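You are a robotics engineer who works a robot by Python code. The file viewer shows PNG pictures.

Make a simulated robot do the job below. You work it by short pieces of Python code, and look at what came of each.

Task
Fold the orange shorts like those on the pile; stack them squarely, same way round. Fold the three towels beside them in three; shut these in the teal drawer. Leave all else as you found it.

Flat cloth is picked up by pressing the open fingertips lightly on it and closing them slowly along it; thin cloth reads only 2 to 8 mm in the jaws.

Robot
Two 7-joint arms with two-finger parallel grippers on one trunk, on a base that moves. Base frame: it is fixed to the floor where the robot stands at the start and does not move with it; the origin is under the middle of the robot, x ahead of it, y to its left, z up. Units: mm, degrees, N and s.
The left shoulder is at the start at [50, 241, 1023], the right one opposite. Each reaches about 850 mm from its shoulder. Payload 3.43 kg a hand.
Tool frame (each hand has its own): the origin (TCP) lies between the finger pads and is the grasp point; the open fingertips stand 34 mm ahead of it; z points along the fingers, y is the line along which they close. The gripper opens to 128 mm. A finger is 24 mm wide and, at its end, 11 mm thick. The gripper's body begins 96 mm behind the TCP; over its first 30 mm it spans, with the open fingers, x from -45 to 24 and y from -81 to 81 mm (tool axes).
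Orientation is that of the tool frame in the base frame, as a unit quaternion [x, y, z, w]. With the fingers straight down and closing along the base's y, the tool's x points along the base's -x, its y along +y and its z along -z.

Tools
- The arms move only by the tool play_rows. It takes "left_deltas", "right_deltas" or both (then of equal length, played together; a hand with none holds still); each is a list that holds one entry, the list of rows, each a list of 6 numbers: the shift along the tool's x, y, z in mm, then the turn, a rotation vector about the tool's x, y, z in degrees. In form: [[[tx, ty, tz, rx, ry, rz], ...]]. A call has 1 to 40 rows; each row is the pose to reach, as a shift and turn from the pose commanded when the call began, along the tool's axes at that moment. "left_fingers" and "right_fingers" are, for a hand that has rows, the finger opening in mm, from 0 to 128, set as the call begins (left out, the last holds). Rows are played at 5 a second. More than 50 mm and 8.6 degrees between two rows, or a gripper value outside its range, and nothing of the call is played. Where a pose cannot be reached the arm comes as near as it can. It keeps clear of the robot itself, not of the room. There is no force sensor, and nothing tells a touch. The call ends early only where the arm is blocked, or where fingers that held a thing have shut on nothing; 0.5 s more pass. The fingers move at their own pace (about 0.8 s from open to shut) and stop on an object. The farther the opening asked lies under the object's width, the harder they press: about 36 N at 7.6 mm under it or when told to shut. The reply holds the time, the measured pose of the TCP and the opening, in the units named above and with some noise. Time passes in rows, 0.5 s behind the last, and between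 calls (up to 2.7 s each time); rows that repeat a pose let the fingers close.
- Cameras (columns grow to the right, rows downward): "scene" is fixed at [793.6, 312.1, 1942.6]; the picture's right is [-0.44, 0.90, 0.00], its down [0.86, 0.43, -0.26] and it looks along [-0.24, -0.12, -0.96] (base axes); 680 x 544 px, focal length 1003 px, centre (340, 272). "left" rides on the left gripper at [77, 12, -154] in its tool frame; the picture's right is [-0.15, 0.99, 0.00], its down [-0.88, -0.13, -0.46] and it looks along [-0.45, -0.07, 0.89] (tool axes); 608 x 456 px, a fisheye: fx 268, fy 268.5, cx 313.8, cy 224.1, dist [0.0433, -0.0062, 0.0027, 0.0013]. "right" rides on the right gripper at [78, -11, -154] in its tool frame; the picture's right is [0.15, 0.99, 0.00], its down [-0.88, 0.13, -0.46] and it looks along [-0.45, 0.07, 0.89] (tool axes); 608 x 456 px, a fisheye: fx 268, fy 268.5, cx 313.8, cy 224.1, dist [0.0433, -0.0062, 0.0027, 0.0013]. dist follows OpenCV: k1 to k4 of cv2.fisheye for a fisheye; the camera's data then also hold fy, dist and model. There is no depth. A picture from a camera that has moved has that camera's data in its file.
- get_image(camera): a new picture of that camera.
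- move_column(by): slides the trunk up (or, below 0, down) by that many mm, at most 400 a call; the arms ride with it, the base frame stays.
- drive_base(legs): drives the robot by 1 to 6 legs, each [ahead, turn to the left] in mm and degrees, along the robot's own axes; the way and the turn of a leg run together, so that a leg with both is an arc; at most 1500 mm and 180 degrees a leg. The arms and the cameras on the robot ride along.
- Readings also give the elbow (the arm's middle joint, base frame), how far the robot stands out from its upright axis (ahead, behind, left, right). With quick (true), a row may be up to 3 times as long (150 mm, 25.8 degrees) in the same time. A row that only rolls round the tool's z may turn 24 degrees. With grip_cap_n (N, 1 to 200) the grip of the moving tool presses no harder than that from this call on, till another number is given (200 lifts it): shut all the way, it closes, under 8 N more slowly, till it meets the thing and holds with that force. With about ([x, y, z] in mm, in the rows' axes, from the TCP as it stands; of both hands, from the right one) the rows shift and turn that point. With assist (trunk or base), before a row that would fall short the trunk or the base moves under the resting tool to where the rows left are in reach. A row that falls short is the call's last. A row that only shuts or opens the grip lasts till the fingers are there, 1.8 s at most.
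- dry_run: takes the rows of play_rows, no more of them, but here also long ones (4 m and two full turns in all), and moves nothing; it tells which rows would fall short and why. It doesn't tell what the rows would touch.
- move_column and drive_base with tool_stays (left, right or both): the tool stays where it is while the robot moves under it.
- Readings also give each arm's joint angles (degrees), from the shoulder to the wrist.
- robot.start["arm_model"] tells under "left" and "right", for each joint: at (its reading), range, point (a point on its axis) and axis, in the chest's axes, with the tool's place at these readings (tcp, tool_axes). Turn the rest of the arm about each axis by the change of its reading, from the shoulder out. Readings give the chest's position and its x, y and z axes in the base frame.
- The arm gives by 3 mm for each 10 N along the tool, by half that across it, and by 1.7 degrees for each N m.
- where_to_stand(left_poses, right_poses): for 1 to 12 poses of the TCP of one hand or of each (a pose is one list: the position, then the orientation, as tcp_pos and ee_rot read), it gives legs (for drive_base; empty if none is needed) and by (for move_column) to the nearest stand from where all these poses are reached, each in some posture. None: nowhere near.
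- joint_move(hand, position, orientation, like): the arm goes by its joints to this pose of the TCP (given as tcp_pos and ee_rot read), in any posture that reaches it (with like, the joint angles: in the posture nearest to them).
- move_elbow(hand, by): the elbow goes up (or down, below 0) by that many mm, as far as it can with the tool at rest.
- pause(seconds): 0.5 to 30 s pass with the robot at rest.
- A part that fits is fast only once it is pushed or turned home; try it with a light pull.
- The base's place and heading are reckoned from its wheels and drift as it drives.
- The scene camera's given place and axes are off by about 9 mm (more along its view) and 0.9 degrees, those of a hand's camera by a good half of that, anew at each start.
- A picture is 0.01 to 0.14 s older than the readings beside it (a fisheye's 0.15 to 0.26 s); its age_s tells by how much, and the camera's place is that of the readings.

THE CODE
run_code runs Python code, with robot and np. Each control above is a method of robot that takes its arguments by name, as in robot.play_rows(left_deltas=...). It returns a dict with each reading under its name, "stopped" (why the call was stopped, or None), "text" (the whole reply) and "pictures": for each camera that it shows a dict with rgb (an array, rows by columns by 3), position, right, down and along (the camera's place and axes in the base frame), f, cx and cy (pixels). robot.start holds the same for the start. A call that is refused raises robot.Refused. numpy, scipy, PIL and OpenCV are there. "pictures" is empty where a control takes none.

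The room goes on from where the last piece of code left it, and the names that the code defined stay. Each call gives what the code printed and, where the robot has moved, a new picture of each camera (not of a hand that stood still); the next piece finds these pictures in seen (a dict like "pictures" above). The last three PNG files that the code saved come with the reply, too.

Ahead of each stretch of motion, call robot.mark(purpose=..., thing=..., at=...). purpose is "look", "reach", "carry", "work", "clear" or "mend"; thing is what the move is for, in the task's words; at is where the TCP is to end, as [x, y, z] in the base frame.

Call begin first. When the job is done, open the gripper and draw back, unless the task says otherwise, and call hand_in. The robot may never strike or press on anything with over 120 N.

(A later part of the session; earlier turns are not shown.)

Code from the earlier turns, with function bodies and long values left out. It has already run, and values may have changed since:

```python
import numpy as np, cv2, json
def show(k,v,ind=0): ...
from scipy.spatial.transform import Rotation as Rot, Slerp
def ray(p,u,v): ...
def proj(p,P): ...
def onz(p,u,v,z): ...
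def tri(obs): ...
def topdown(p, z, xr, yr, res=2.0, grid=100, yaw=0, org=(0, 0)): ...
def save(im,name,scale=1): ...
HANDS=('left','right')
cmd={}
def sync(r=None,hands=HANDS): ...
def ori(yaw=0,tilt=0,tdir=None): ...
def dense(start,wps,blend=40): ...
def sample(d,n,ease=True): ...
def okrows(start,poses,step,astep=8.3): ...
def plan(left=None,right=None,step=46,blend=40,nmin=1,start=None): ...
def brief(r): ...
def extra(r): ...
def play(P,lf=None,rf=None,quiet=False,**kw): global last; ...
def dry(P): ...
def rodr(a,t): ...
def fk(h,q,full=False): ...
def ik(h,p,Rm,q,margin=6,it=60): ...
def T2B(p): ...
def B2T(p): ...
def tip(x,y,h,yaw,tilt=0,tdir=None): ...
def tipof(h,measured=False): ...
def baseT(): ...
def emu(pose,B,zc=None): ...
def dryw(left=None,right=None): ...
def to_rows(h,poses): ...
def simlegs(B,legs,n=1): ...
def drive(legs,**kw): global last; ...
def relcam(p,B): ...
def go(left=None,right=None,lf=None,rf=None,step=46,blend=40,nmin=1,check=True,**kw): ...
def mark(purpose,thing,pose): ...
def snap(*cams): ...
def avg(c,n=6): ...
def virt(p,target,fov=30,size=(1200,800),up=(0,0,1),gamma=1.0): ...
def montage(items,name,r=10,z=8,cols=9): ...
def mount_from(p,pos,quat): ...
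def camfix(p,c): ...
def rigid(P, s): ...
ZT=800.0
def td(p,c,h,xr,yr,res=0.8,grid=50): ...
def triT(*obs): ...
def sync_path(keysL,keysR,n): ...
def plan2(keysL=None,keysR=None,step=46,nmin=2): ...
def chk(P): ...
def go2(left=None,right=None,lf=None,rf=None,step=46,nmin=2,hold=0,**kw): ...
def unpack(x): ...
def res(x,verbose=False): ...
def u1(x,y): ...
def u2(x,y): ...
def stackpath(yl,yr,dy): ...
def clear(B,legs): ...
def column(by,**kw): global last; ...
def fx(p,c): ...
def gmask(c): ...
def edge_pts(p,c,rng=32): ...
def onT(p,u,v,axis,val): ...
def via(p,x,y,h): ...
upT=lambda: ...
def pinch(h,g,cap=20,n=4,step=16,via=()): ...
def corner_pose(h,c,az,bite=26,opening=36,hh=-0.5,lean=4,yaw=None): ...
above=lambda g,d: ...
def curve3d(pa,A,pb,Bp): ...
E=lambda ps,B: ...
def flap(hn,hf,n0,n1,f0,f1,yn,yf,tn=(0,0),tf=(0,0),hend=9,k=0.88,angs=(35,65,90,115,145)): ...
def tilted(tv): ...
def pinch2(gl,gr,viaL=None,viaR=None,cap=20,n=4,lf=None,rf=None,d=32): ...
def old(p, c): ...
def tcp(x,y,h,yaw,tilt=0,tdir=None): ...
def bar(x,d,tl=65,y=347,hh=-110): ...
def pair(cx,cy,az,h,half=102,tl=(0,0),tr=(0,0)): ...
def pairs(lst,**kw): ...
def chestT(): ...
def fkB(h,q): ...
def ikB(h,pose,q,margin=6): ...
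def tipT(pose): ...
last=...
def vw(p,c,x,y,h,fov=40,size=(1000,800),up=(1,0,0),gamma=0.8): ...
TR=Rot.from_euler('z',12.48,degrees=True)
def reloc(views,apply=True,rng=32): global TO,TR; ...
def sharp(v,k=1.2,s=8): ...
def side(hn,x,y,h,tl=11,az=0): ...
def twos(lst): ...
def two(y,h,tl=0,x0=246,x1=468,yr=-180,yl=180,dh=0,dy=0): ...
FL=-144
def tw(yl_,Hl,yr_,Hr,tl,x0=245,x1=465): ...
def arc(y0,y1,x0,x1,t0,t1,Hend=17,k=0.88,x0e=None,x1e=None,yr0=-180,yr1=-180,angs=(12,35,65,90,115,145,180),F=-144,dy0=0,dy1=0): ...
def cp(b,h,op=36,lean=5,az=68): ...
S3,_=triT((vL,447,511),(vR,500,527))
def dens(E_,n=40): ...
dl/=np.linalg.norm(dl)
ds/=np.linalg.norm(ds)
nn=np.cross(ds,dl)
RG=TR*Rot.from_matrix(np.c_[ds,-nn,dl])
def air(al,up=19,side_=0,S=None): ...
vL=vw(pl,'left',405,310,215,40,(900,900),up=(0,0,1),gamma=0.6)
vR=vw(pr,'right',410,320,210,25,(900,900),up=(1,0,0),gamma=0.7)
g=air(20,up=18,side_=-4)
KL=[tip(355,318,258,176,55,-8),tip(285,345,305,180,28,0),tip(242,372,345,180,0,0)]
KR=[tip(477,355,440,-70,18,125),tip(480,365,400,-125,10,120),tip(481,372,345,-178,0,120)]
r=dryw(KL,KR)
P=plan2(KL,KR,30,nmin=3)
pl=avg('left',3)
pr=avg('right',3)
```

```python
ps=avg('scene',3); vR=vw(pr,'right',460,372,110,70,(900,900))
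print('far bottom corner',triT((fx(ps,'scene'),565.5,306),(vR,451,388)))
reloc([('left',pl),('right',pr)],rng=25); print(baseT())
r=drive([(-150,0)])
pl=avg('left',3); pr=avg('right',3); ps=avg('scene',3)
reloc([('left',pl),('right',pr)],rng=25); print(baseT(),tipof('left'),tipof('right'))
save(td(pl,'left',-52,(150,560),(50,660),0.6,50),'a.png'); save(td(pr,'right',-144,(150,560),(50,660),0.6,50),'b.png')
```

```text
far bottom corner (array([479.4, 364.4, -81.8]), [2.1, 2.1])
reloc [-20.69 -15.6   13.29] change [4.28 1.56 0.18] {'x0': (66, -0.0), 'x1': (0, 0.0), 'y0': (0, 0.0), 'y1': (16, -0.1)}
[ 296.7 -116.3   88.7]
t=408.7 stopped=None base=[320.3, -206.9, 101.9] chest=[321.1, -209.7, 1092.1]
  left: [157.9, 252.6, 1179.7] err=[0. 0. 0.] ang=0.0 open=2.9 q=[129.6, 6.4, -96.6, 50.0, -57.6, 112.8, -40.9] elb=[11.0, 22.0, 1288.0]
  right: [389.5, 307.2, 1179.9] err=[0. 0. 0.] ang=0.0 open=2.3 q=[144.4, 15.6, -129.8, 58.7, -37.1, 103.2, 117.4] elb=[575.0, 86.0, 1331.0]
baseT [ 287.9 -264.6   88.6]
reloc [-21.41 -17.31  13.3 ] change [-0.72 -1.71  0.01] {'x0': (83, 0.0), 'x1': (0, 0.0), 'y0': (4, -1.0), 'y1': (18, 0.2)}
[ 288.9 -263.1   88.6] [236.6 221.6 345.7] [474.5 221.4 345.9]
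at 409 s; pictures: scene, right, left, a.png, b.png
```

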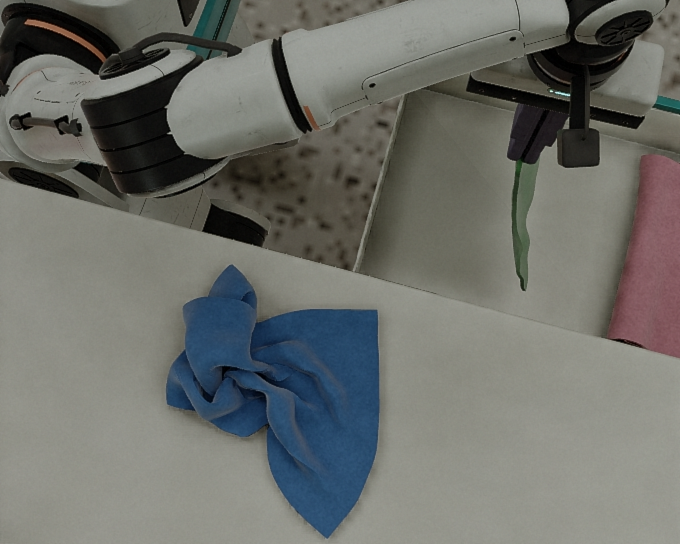

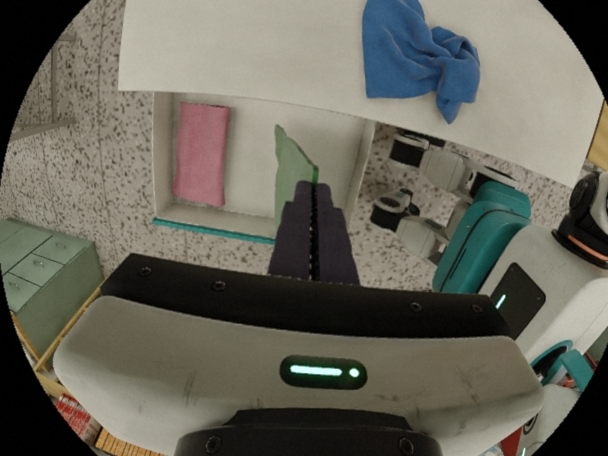

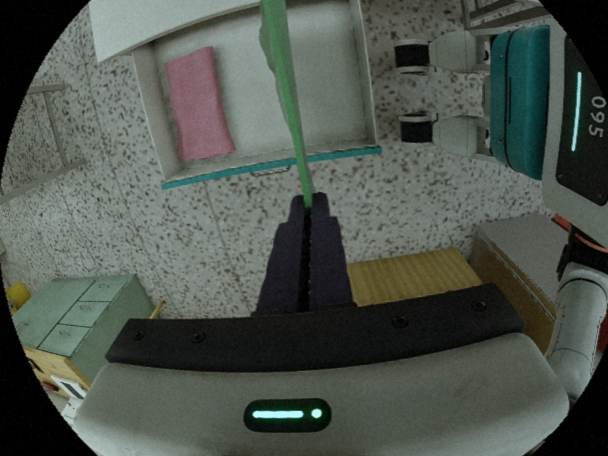

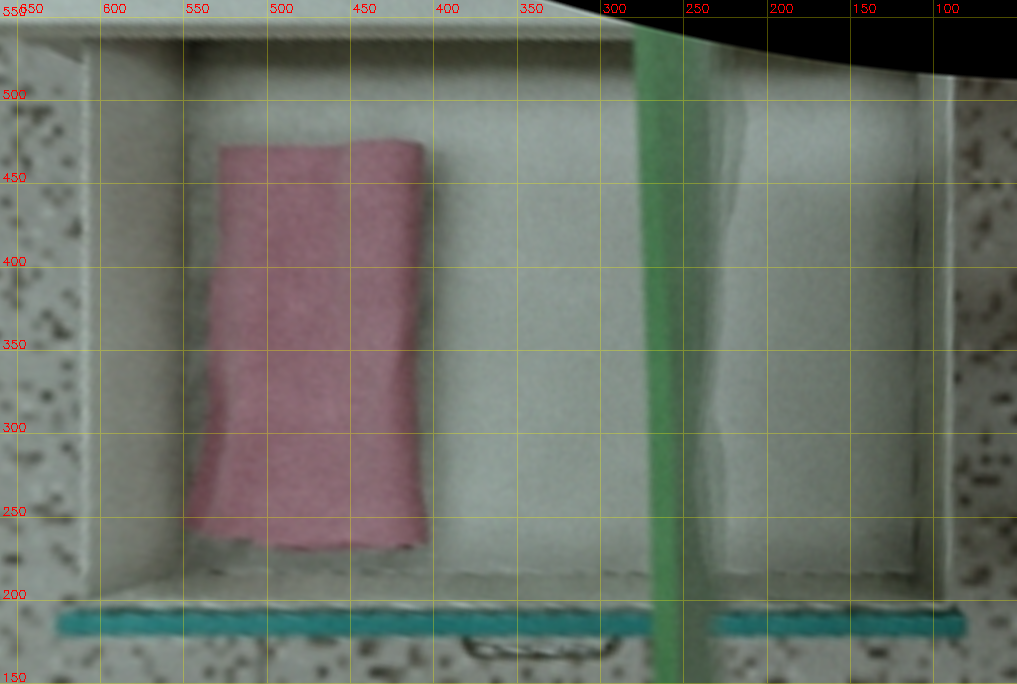

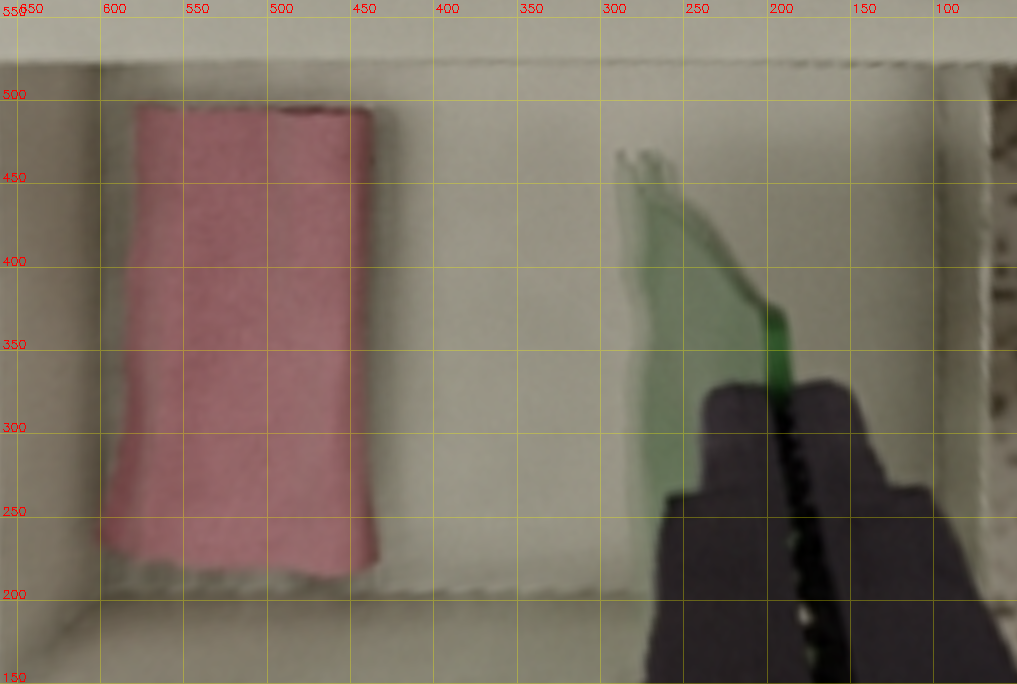

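```python
k=dict(x0=243,x1=481,dh=10,yr=-178)
a,b=twos([(175,318,0,k),(138,298,0,k)])
mark('work','green towel',two(300,-130)[0])
P=plan2(a,b,14,nmin=4); assert chk(P)
play({h:P[h]+[P[h][-1]]*5 for h in P},quiet=True)
for i in range(3): p=snap()
pl=avg('left',2); pr=avg('right',2); ps=avg('scene',2)
save(td(pr,'right',-130,(150,560),(50,350),0.5,50),'b.png')
```

```text
>> left joints allow a turn about the tool's z of: [150.0, -220.0]
  >> right joints allow a turn about the tool's z of: [50.0, -320.0]
at 413 s; pictures: scene, right, left, b.png
```

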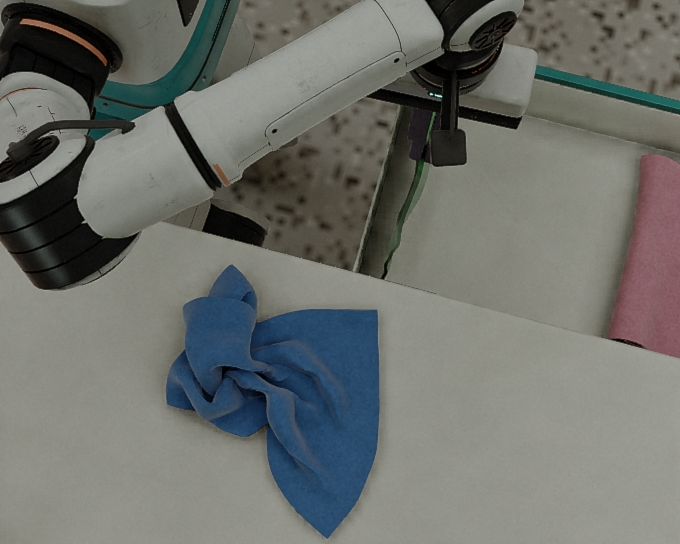

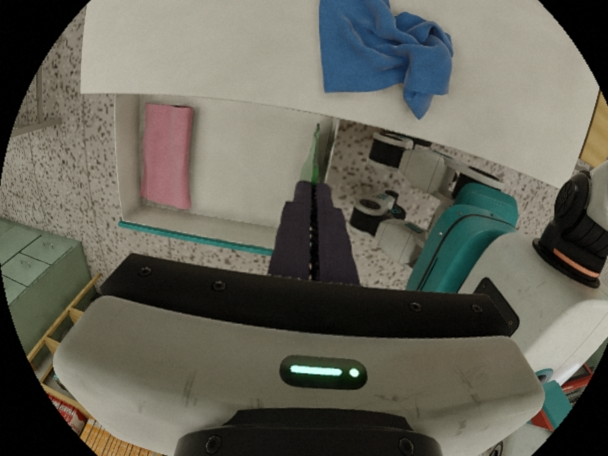

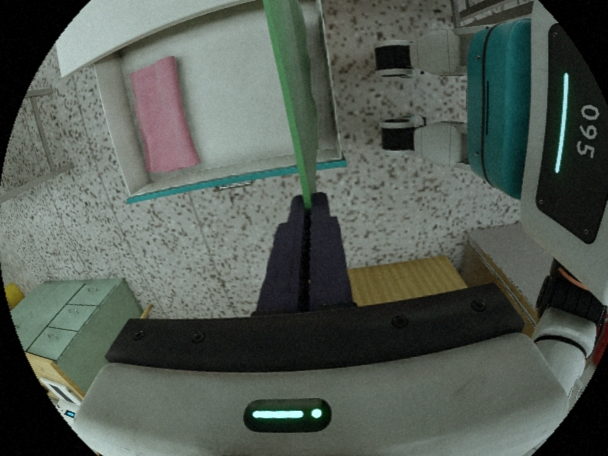

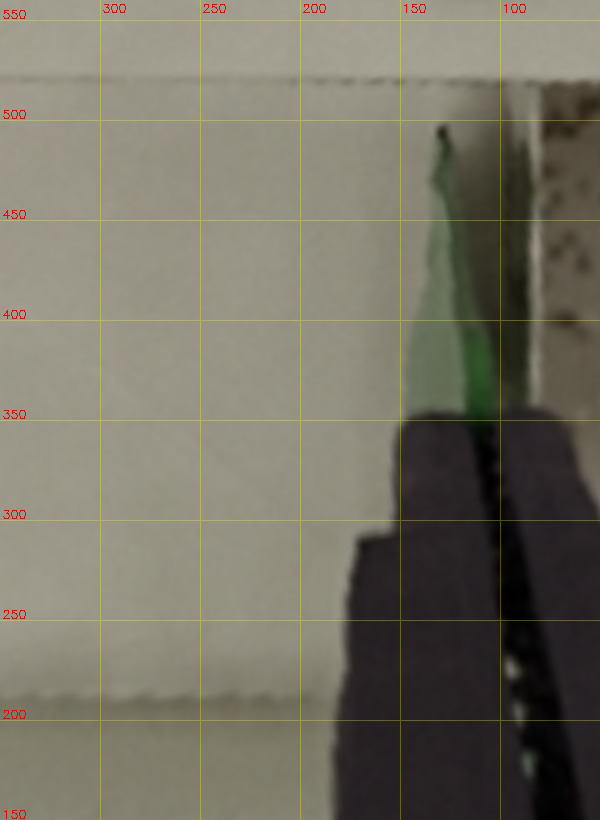

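```python
a,b=twos([(146,279,0,k),(184,246,1,k),(256,182,4,k),(335,106,9,k)])
go2(a,b,step=26)
pl=avg('left',3); pr=avg('right',3); ps=avg('scene',3)
save(td(pl,'left',-142,(180,560),(70,480),0.45,50),'a.png'); save(td(pr,'right',-142,(180,560),(70,480),0.45,50),'b.png')
```

```text
>> left joints allow a turn about the tool's z of: [130.0, -220.0]
  >> right joints allow a turn about the tool's z of: [50.0, -300.0]
t=417.4 stopped=None base=[315.9, -208.3, 102.1] chest=[321.1, -210.0, 1091.6]
  left: [138.9, 360.8, 939.2] err=[-0.3  1.4 -0.4] ang=0.4 open=2.9 q=[109.6, 8.4, -110.5, 60.5, -71.5, 79.6, -40.2] elb=[-12.0, 71.0, 1189.0]
  right: [370.8, 415.1, 949.9] err=[-0.   0.9  0.3] ang=0.4 open=2.3 q=[119.0, 21.1, -125.6, 68.3, -60.7, 72.8, 123.0] elb=[587.0, 167.0, 1224.0]
at 418 s; pictures: scene, right, left, a.png, b.png
```

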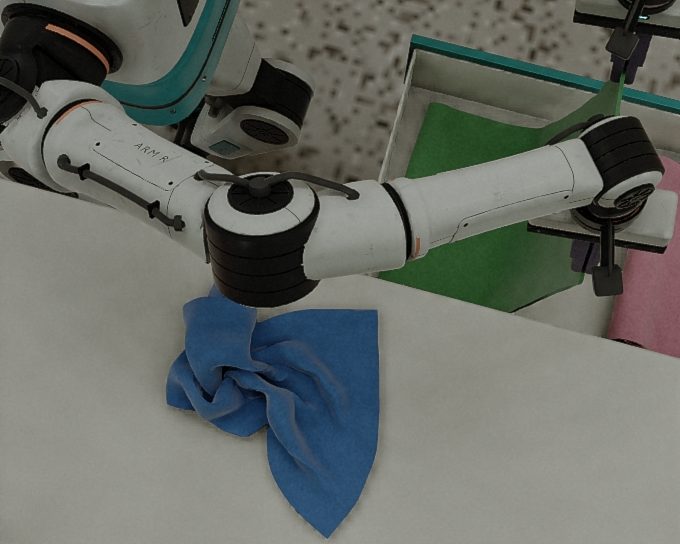

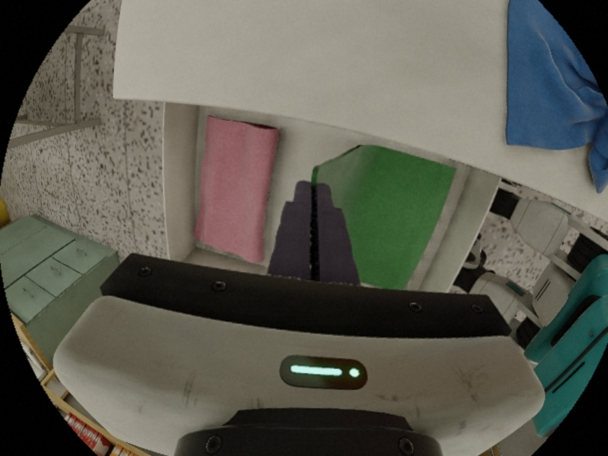

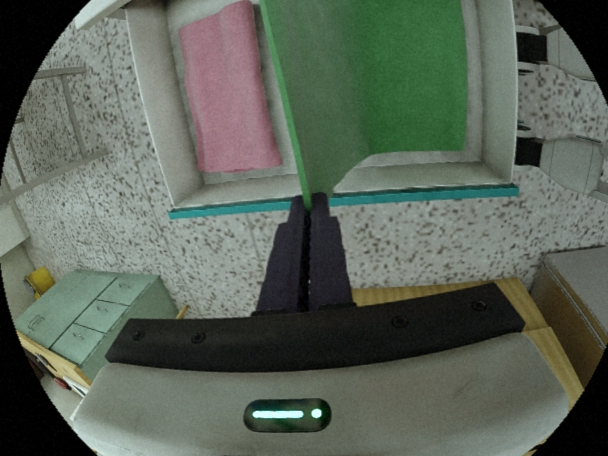

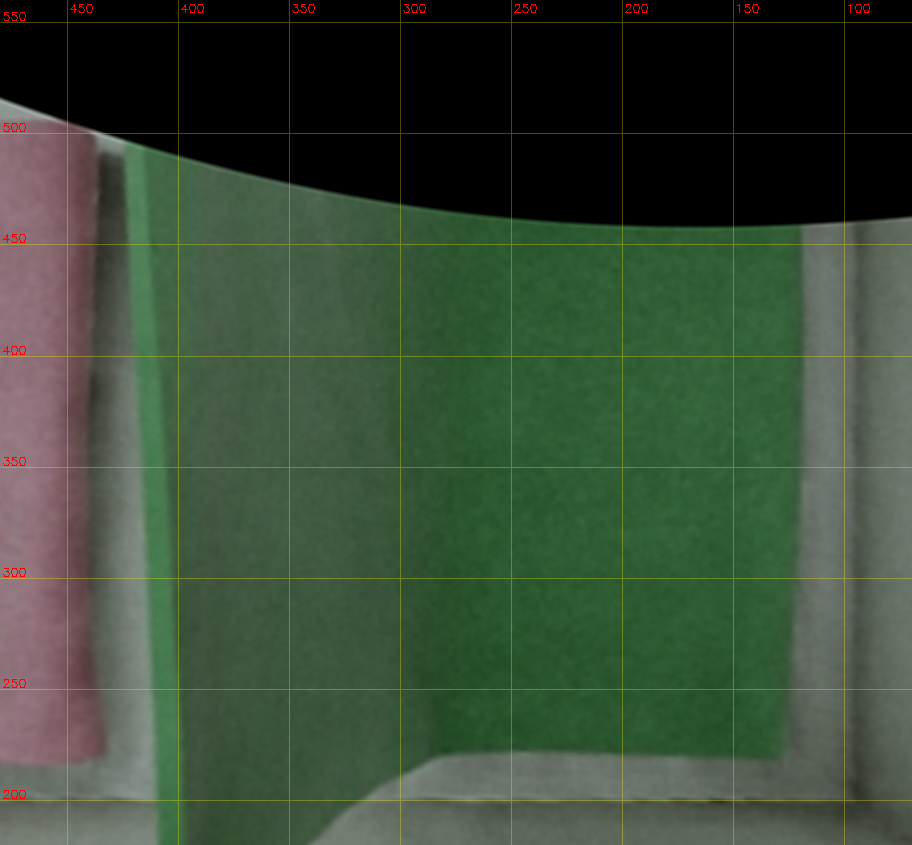

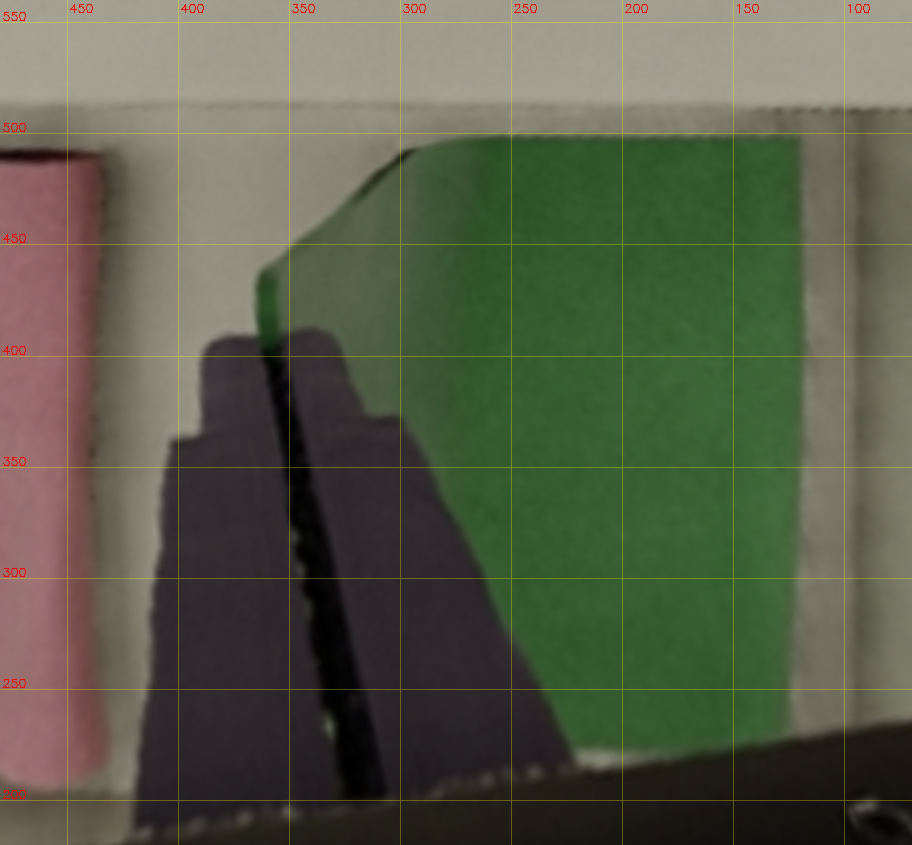

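```python
def tw(yl_,Hl,yr_,Hr,tl,x0=243,x1=481,yr=-178):
    return tip(x0,yl_,FL+Hl,180,abs(tl),90 if tl>=0 else 270),tip(x1,yr_,FL+Hr,yr,abs(tl),90 if tl>=0 else 270)
S=[tw(395,184,395,194,16),tw(428,128,428,138,22),tw(402,106,400,115,19),tw(362,85,357,92,17),tw(329,49,322,53,15),tw(316,16,308,16,14)]
a,b=[s[0] for s in S],[s[1] for s in S]
go2(a,b,step=26)
pl=avg('left',4); pr=avg('right',4); ps=avg('scene',3)
save(td(pl,'left',-138,(180,560),(70,480),0.45,50),'a.png'); save(td(pr,'right',-138,(180,560),(70,480),0.45,50),'b.png')
```

```text
>> left joints allow a turn about the tool's z of: [150.0, -190.0]
  >> right joints allow a turn about the tool's z of: [30.0, -310.0]
t=421.8 stopped=None base=[315.9, -208.3, 102.1] chest=[321.2, -210.1, 1090.9]
  left: [144.0, 339.6, 705.9] err=[-0.2  1.5  0.9] ang=0.8 open=2.9 q=[91.7, 7.5, -125.4, 69.9, -90.7, 51.3, -21.4] elb=[-13.0, 87.0, 1089.0]
  right: [377.6, 384.3, 704.9] err=[-0.1 -0.8 -0.1] ang=0.2 open=2.3 q=[92.9, 26.0, -125.3, 80.2, -94.7, 48.6, 145.8] elb=[606.0, 193.0, 1094.0]
at 422 s; pictures: scene, right, left, a.png, b.png
```

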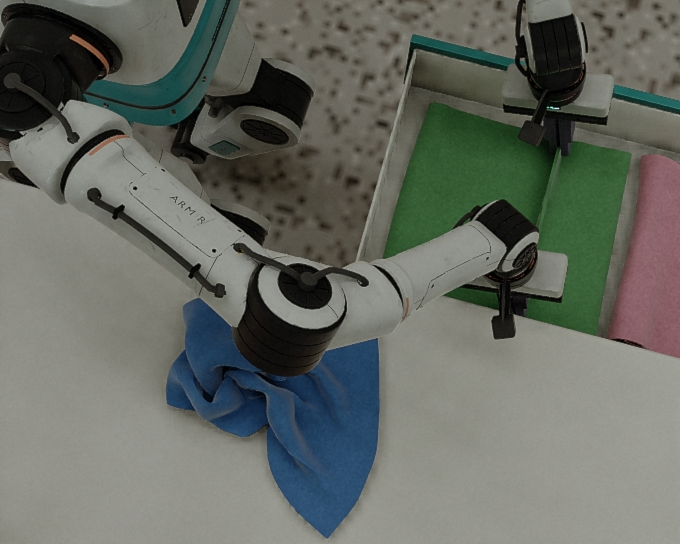

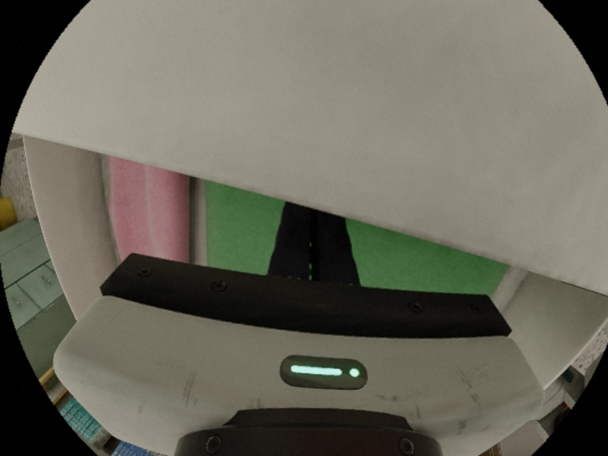

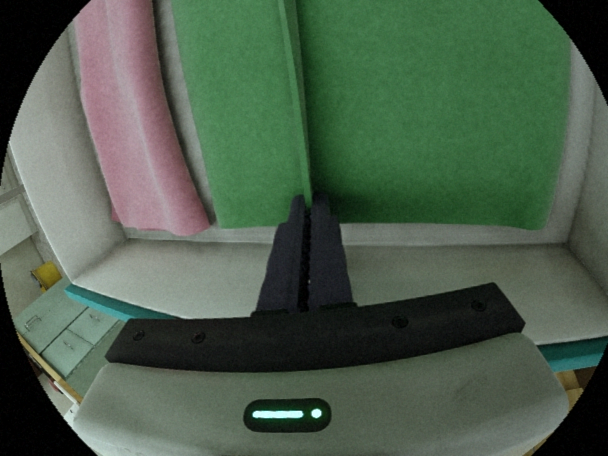

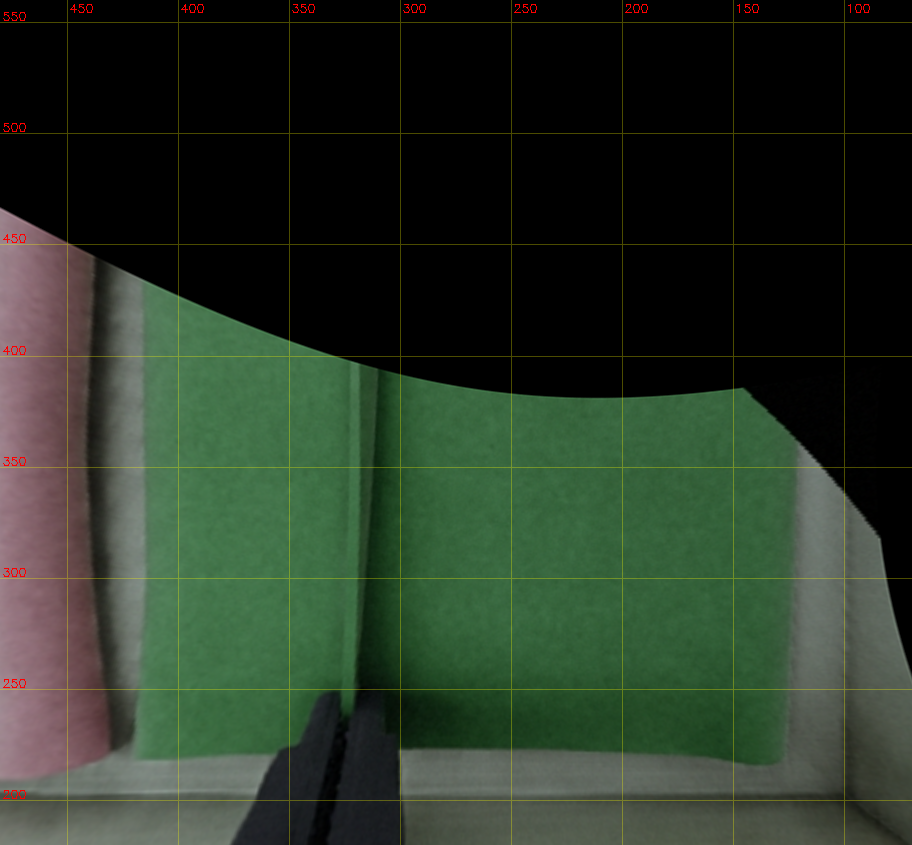

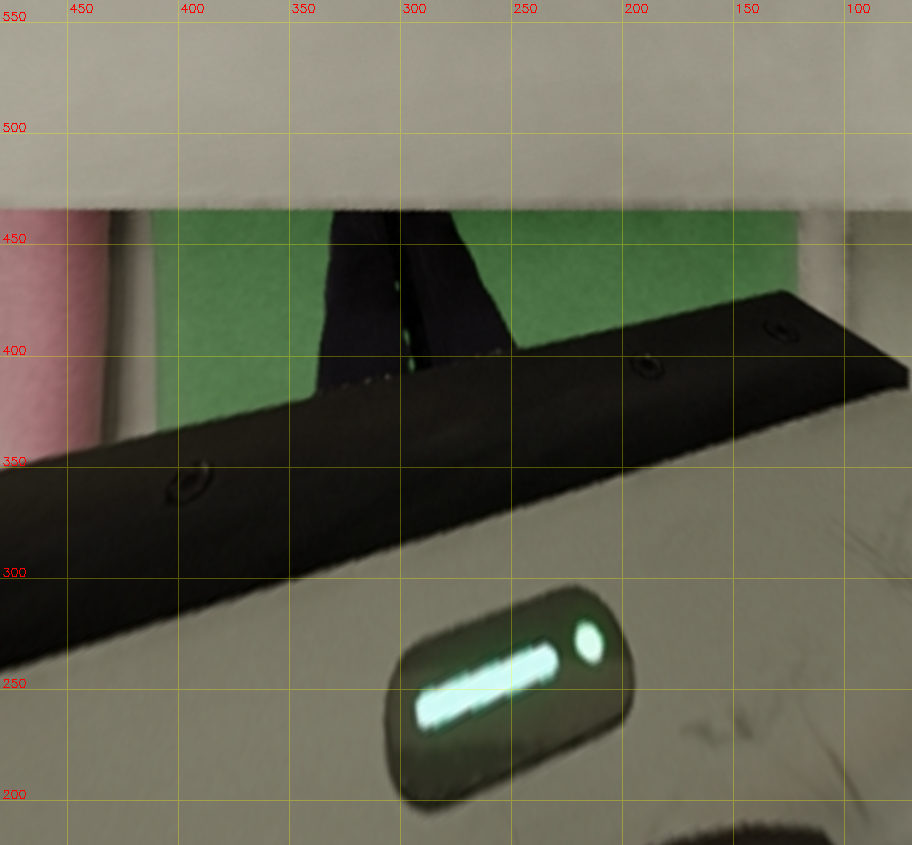

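```python
pl=avg('left',8); pr=avg('right',8); ps=avg('scene',8)
save(sharp(vw(pl,'left',260,135,-140,30,(1000,700),up=(0,0,1),gamma=0.55)['rgb'],1,8),'a.png')
save(sharp(vw(pr,'right',400,125,-140,45,(1000,600),up=(0,0,1),gamma=0.55)['rgb'],1,8),'b.png')
save(sharp((255*(td(ps,'scene',-141,(190,500),(80,220),0.25,25)/255.)**0.6).astype(np.uint8),1,8),'c.png')
```

```text
at 422 s; pictures: a.png, b.png, c.png
```

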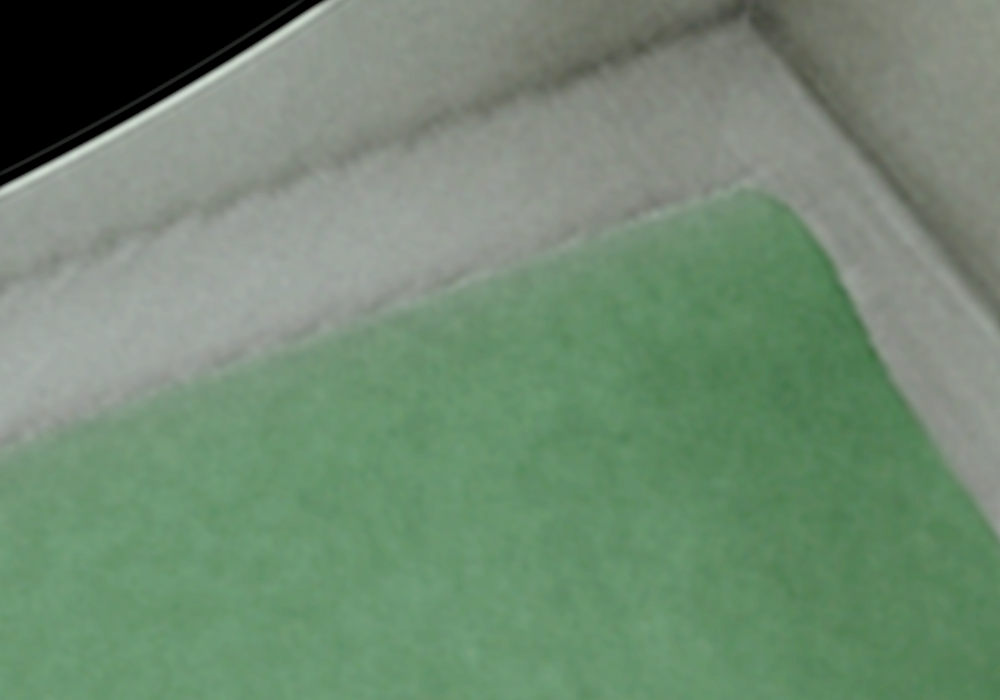

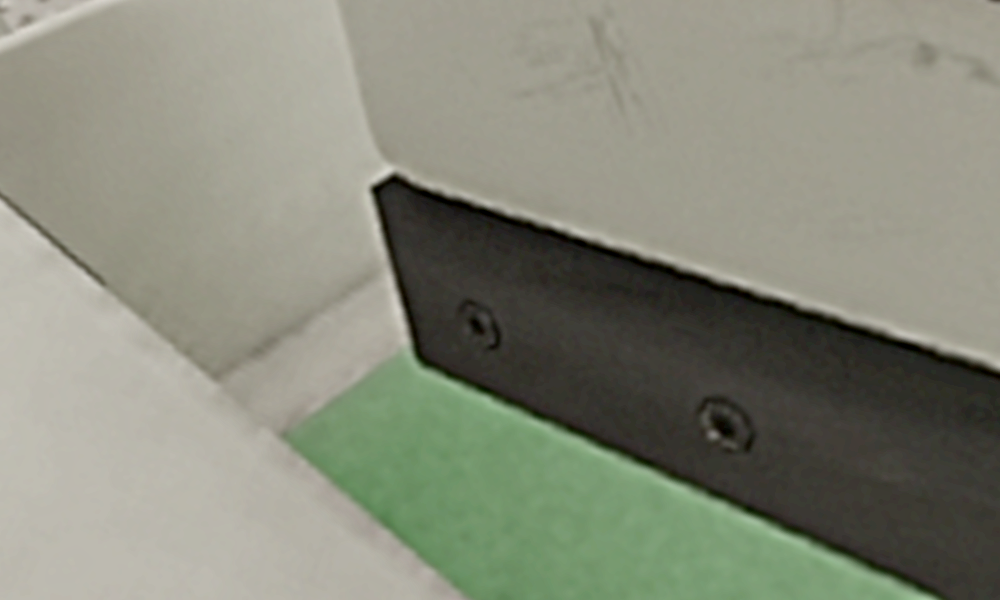

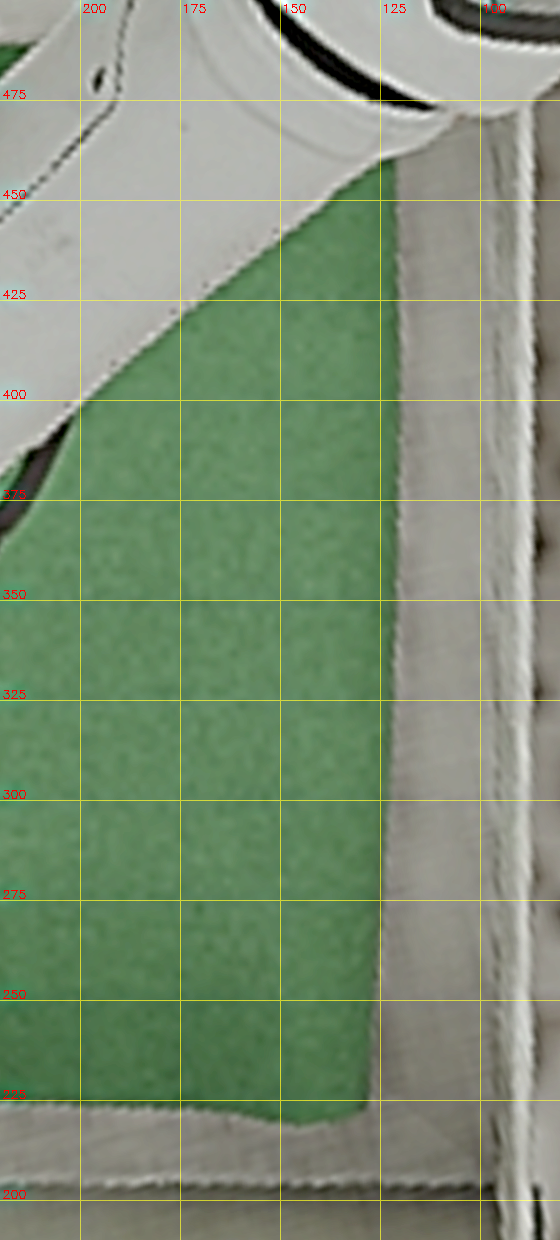

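```python
gl=tip(244,137,-143.5,180,3,90); gr=tip(477,131,-143.5,-177,3,90)
S=[tw(309,19,301,19,14),tw(303,24,295,24,14),tw(303,24,295,24,14),tw(288,55,281,55,12)]
r=dryw([S[-1][0],above(gl,30),gl],[S[-1][1],above(gr,30),gr]); assert 'every row' in r['text']
play({'left':[s[0] for s in S],'right':[s[1] for s in S]},lf=30,rf=30,quiet=True)
mark('reach','green towel',gl)
go2([tip(244,195,-85,180,7,90),above(gl,36)],[tip(478,190,-85,-178,7,90),above(gr,36)],step=44,quiet=True)
pl=avg('left',5); pr=avg('right',4); ps=avg('scene',4)
save(td(pl,'left',-141,(180,480),(70,450),0.4,25),'a.png'); save(td(ps,'scene',-141,(180,520),(70,450),0.4,25),'c.png')
```

```text
every row is in reach
  >> left joints allow a turn about the tool's z of: [150.0, -190.0]
  >> right joints allow a turn about the tool's z of: [20.0, -310.0]
  >> left joints allow a turn about the tool's z of: [170.0, -170.0]
  >> right joints allow a turn about the tool's z of: [10.0, -330.0]
at 425 s; pictures: scene, right, left, a.png, c.png
```

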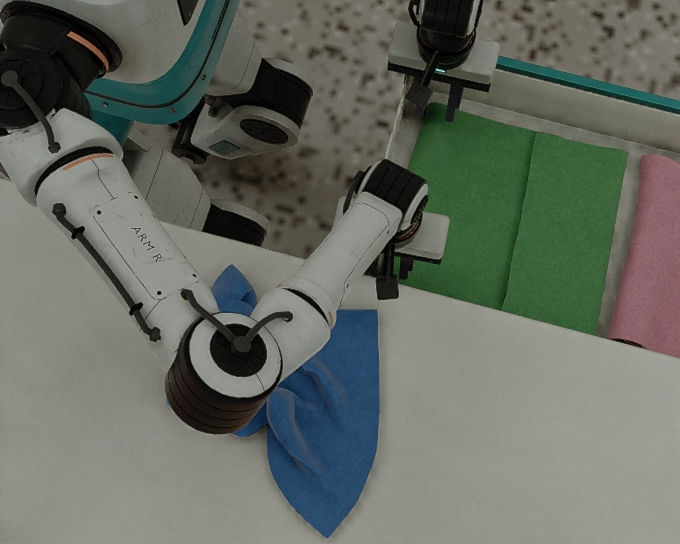

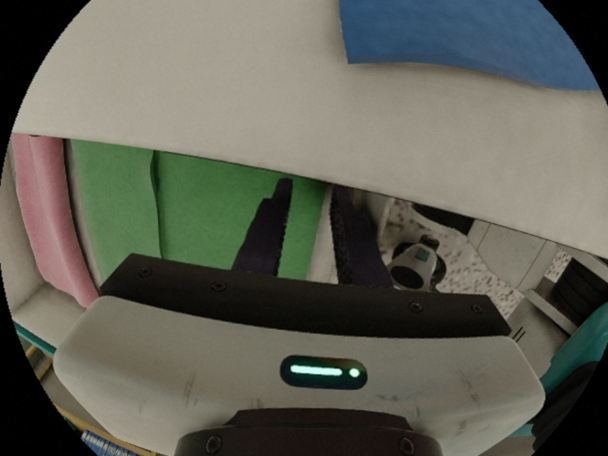

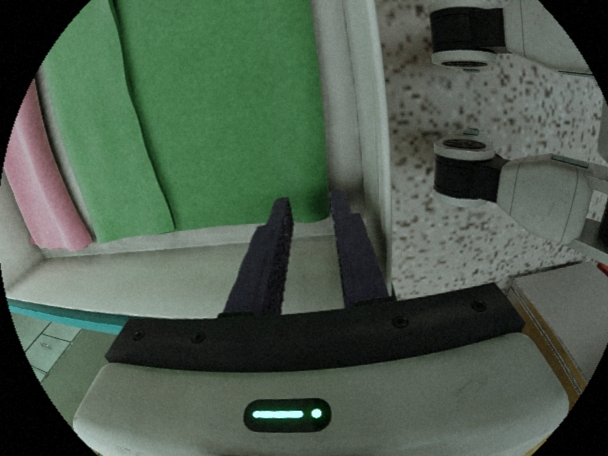

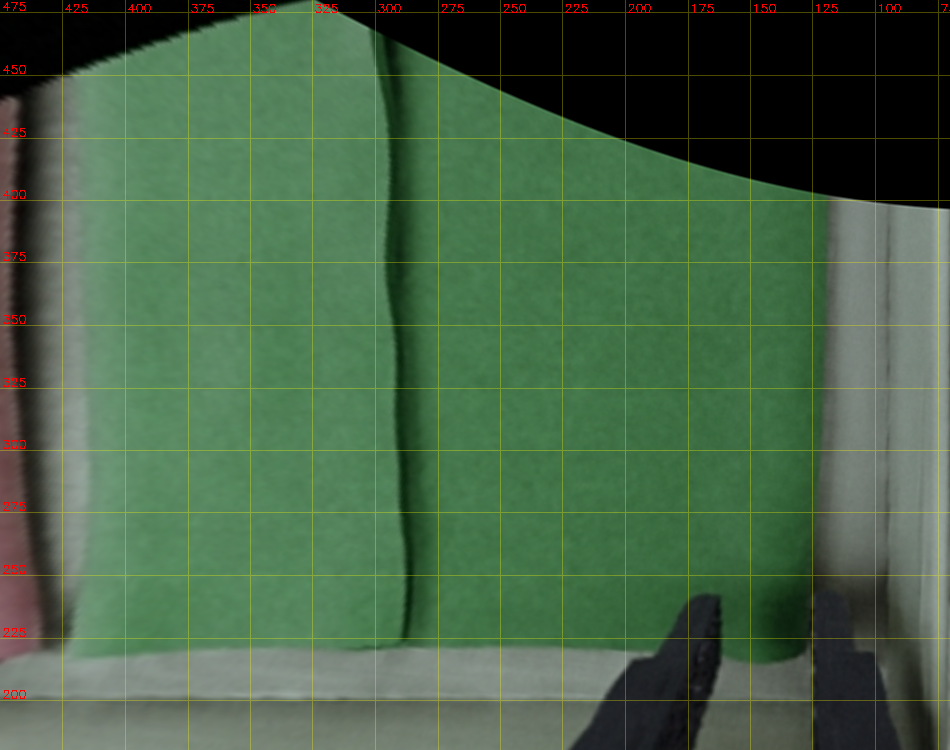

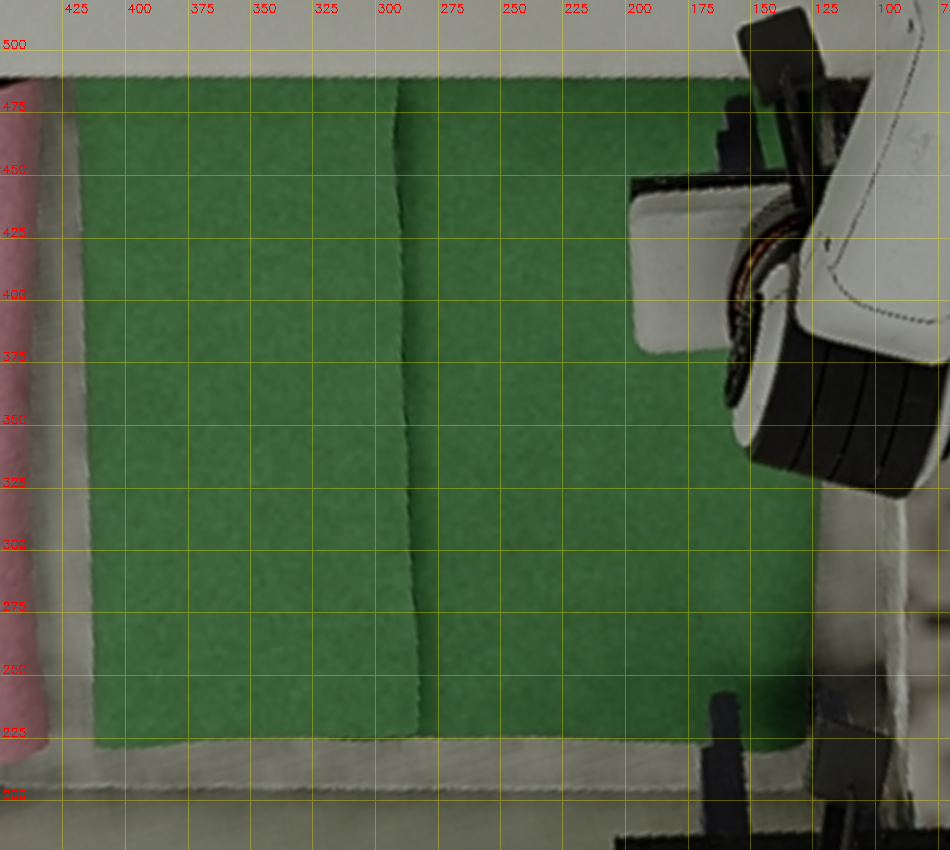

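```python
gl=tip(244,134,-143.5,180,3.5,90); gr=tip(477,130,-143.5,-177,3,90)
go2([gl],[gr],step=13,lf=34,quiet=True)
print('press err',[np.array(last[h+'_tcp_pos'])-cmd[h][0] for h in HANDS])
pl=avg('left',3)
save(vw(pl,'left',245,135,-140,40,(800,600),up=(1,0,0),gamma=0.55)['rgb'],'a.png')
r=play({'left':[gl]*4,'right':[gr]*4},lf=0,rf=0,grip_cap_n=30)
pl=avg('left',3)
save(vw(pl,'left',245,135,-140,40,(800,600),up=(1,0,0),gamma=0.55)['rgb'],'b.png')
```

```text
>> left joints allow a turn about the tool's z of: [170.0, -170.0]
  >> right joints allow a turn about the tool's z of: [10.0, -340.0]
press err [array([0.2, 2. , 2.8]), array([0. , 0.6, 3.2])]
  >> left joints allow a turn about the tool's z of: [170.0, -170.0]
  >> right joints allow a turn about the tool's z of: [10.0, -340.0]
t=427.5 stopped=None base=[315.9, -208.3, 102.1] chest=[321.3, -211.2, 1091.6]
  left: [187.6, 170.9, 695.9] err=[1.9 3.7 5.5] ang=1.0 open=5.1 q=[96.7, 12.0, -128.8, 102.1, -96.3, 51.5, 2.7] elb=[-36.0, 78.0, 1115.0]
  right: [411.2, 217.0, 695.8] err=[-2.1 -0.2  5.3] ang=0.2 open=10.5 q=[88.3, 39.8, -119.3, 110.9, -106.4, 61.3, 161.8] elb=[677.0, 170.0, 1074.0]
at 428 s; pictures: scene, right, left, a.png, b.png
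```

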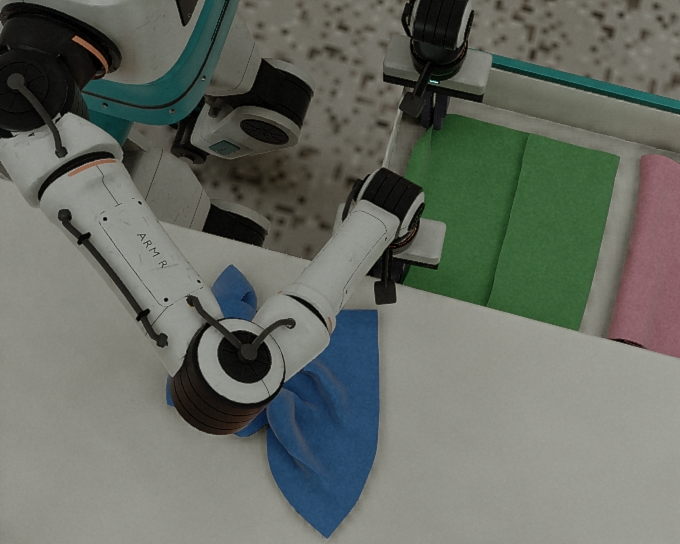

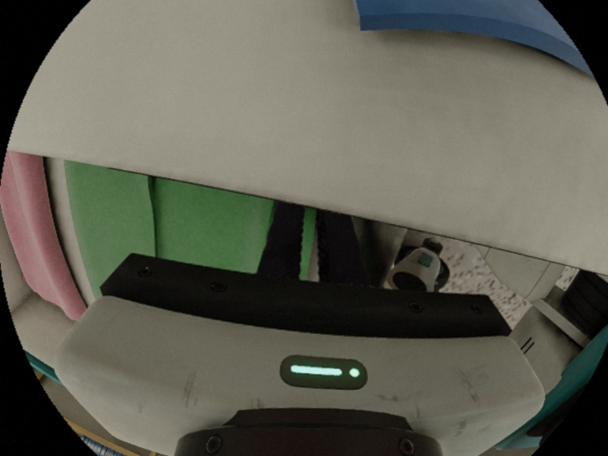

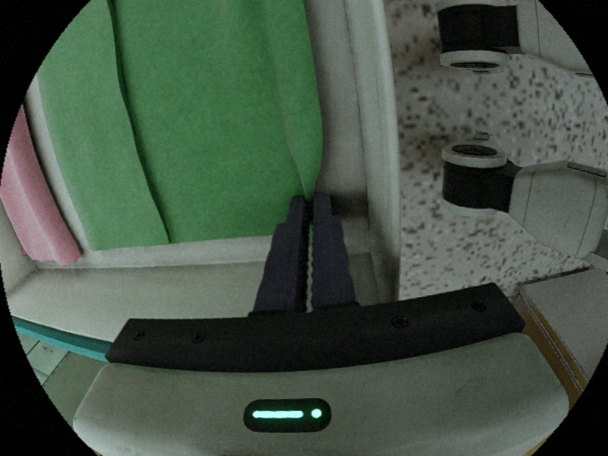

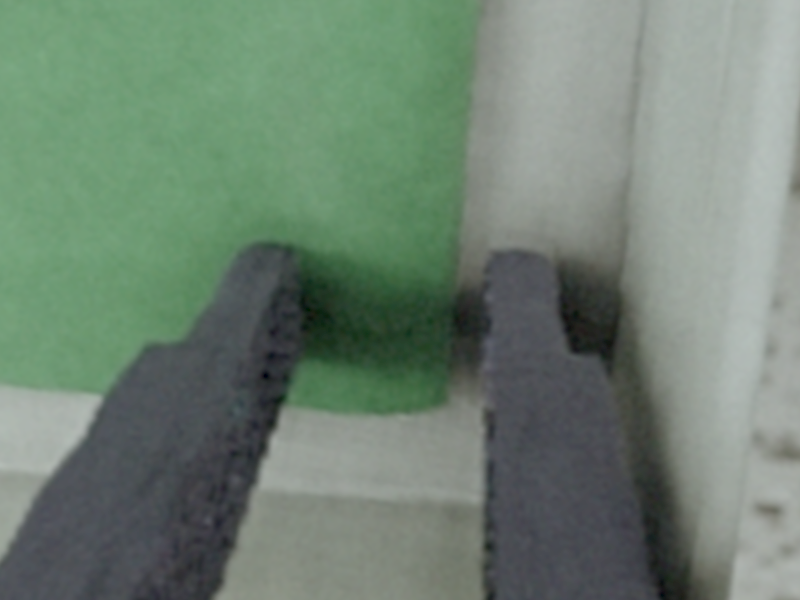

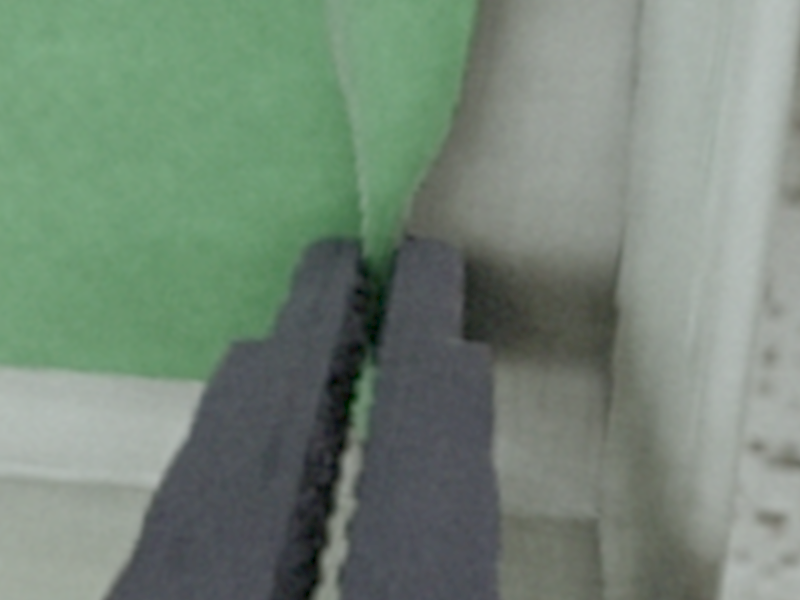

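```python
gl2,gr2=above(gl,3),above(gr,2)
r=play({'left':[gl2]*3,'right':[gr2]*3},lf=0,rf=0,grip_cap_n=60)
r=play({'left':[above(gl,12),tip(244,138,-115,180,4,90)],'right':[above(gr,12),tip(477,134,-115,-177,4,90)]})
pl=avg('left',4); pr=avg('right',4); ps=avg('scene',4)
save(td(pl,'left',-140,(180,480),(70,450),0.4,25),'a.png'); save(td(ps,'scene',-138,(180,520),(70,450),0.4,25),'c.png')
save(vw(pr,'right',470,135,-120,40,(800,600),up=(1,0,0),gamma=0.55)['rgb'],'b.png')
```

```text
>> left joints allow a turn about the tool's z of: [170.0, -170.0]
  >> right joints allow a turn about the tool's z of: [10.0, -340.0]
t=428.2 stopped=None base=[315.9, -208.3, 102.1] chest=[321.2, -210.8, 1091.4]
  left: [187.5, 170.5, 696.4] err=[1.8 3.3 3. ] ang=0.7 open=4.9 q=[96.8, 12.0, -128.7, 102.0, -95.9, 51.8, 2.4] elb=[-36.0, 78.0, 1115.0]
  right: [411.2, 216.8, 696.9] err=[-2.1 -0.4  4.4] ang=0.6 open=9.8 q=[88.4, 40.2, -119.3, 111.3, -106.5, 61.1, 161.7] elb=[678.0, 169.0, 1075.0]
  >> left joints allow a turn about the tool's z of: [170.0, -170.0]
  >> right joints allow a turn about the tool's z of: [10.0, -330.0]
t=429.1 stopped=None base=[315.9, -208.3, 102.1] chest=[321.1, -209.8, 1091.4]
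  left: [186.1, 172.6, 718.5] err=[ 1.3  1.8 -0.4] ang=0.4 open=4.9 q=[99.5, 13.1, -127.1, 103.9, -93.6, 53.7, 1.4] elb=[-41.0, 75.0, 1130.0]
  right: [411.4, 220.0, 719.1] err=[-1.1 -0.6  0.2] ang=0.6 open=4.8 q=[90.8, 41.6, -117.8, 113.5, -104.9, 63.2, 161.1] elb=[685.0, 167.0, 1086.0]
at 429 s; pictures: scene, right, left, a.png, c.png, b.png
```

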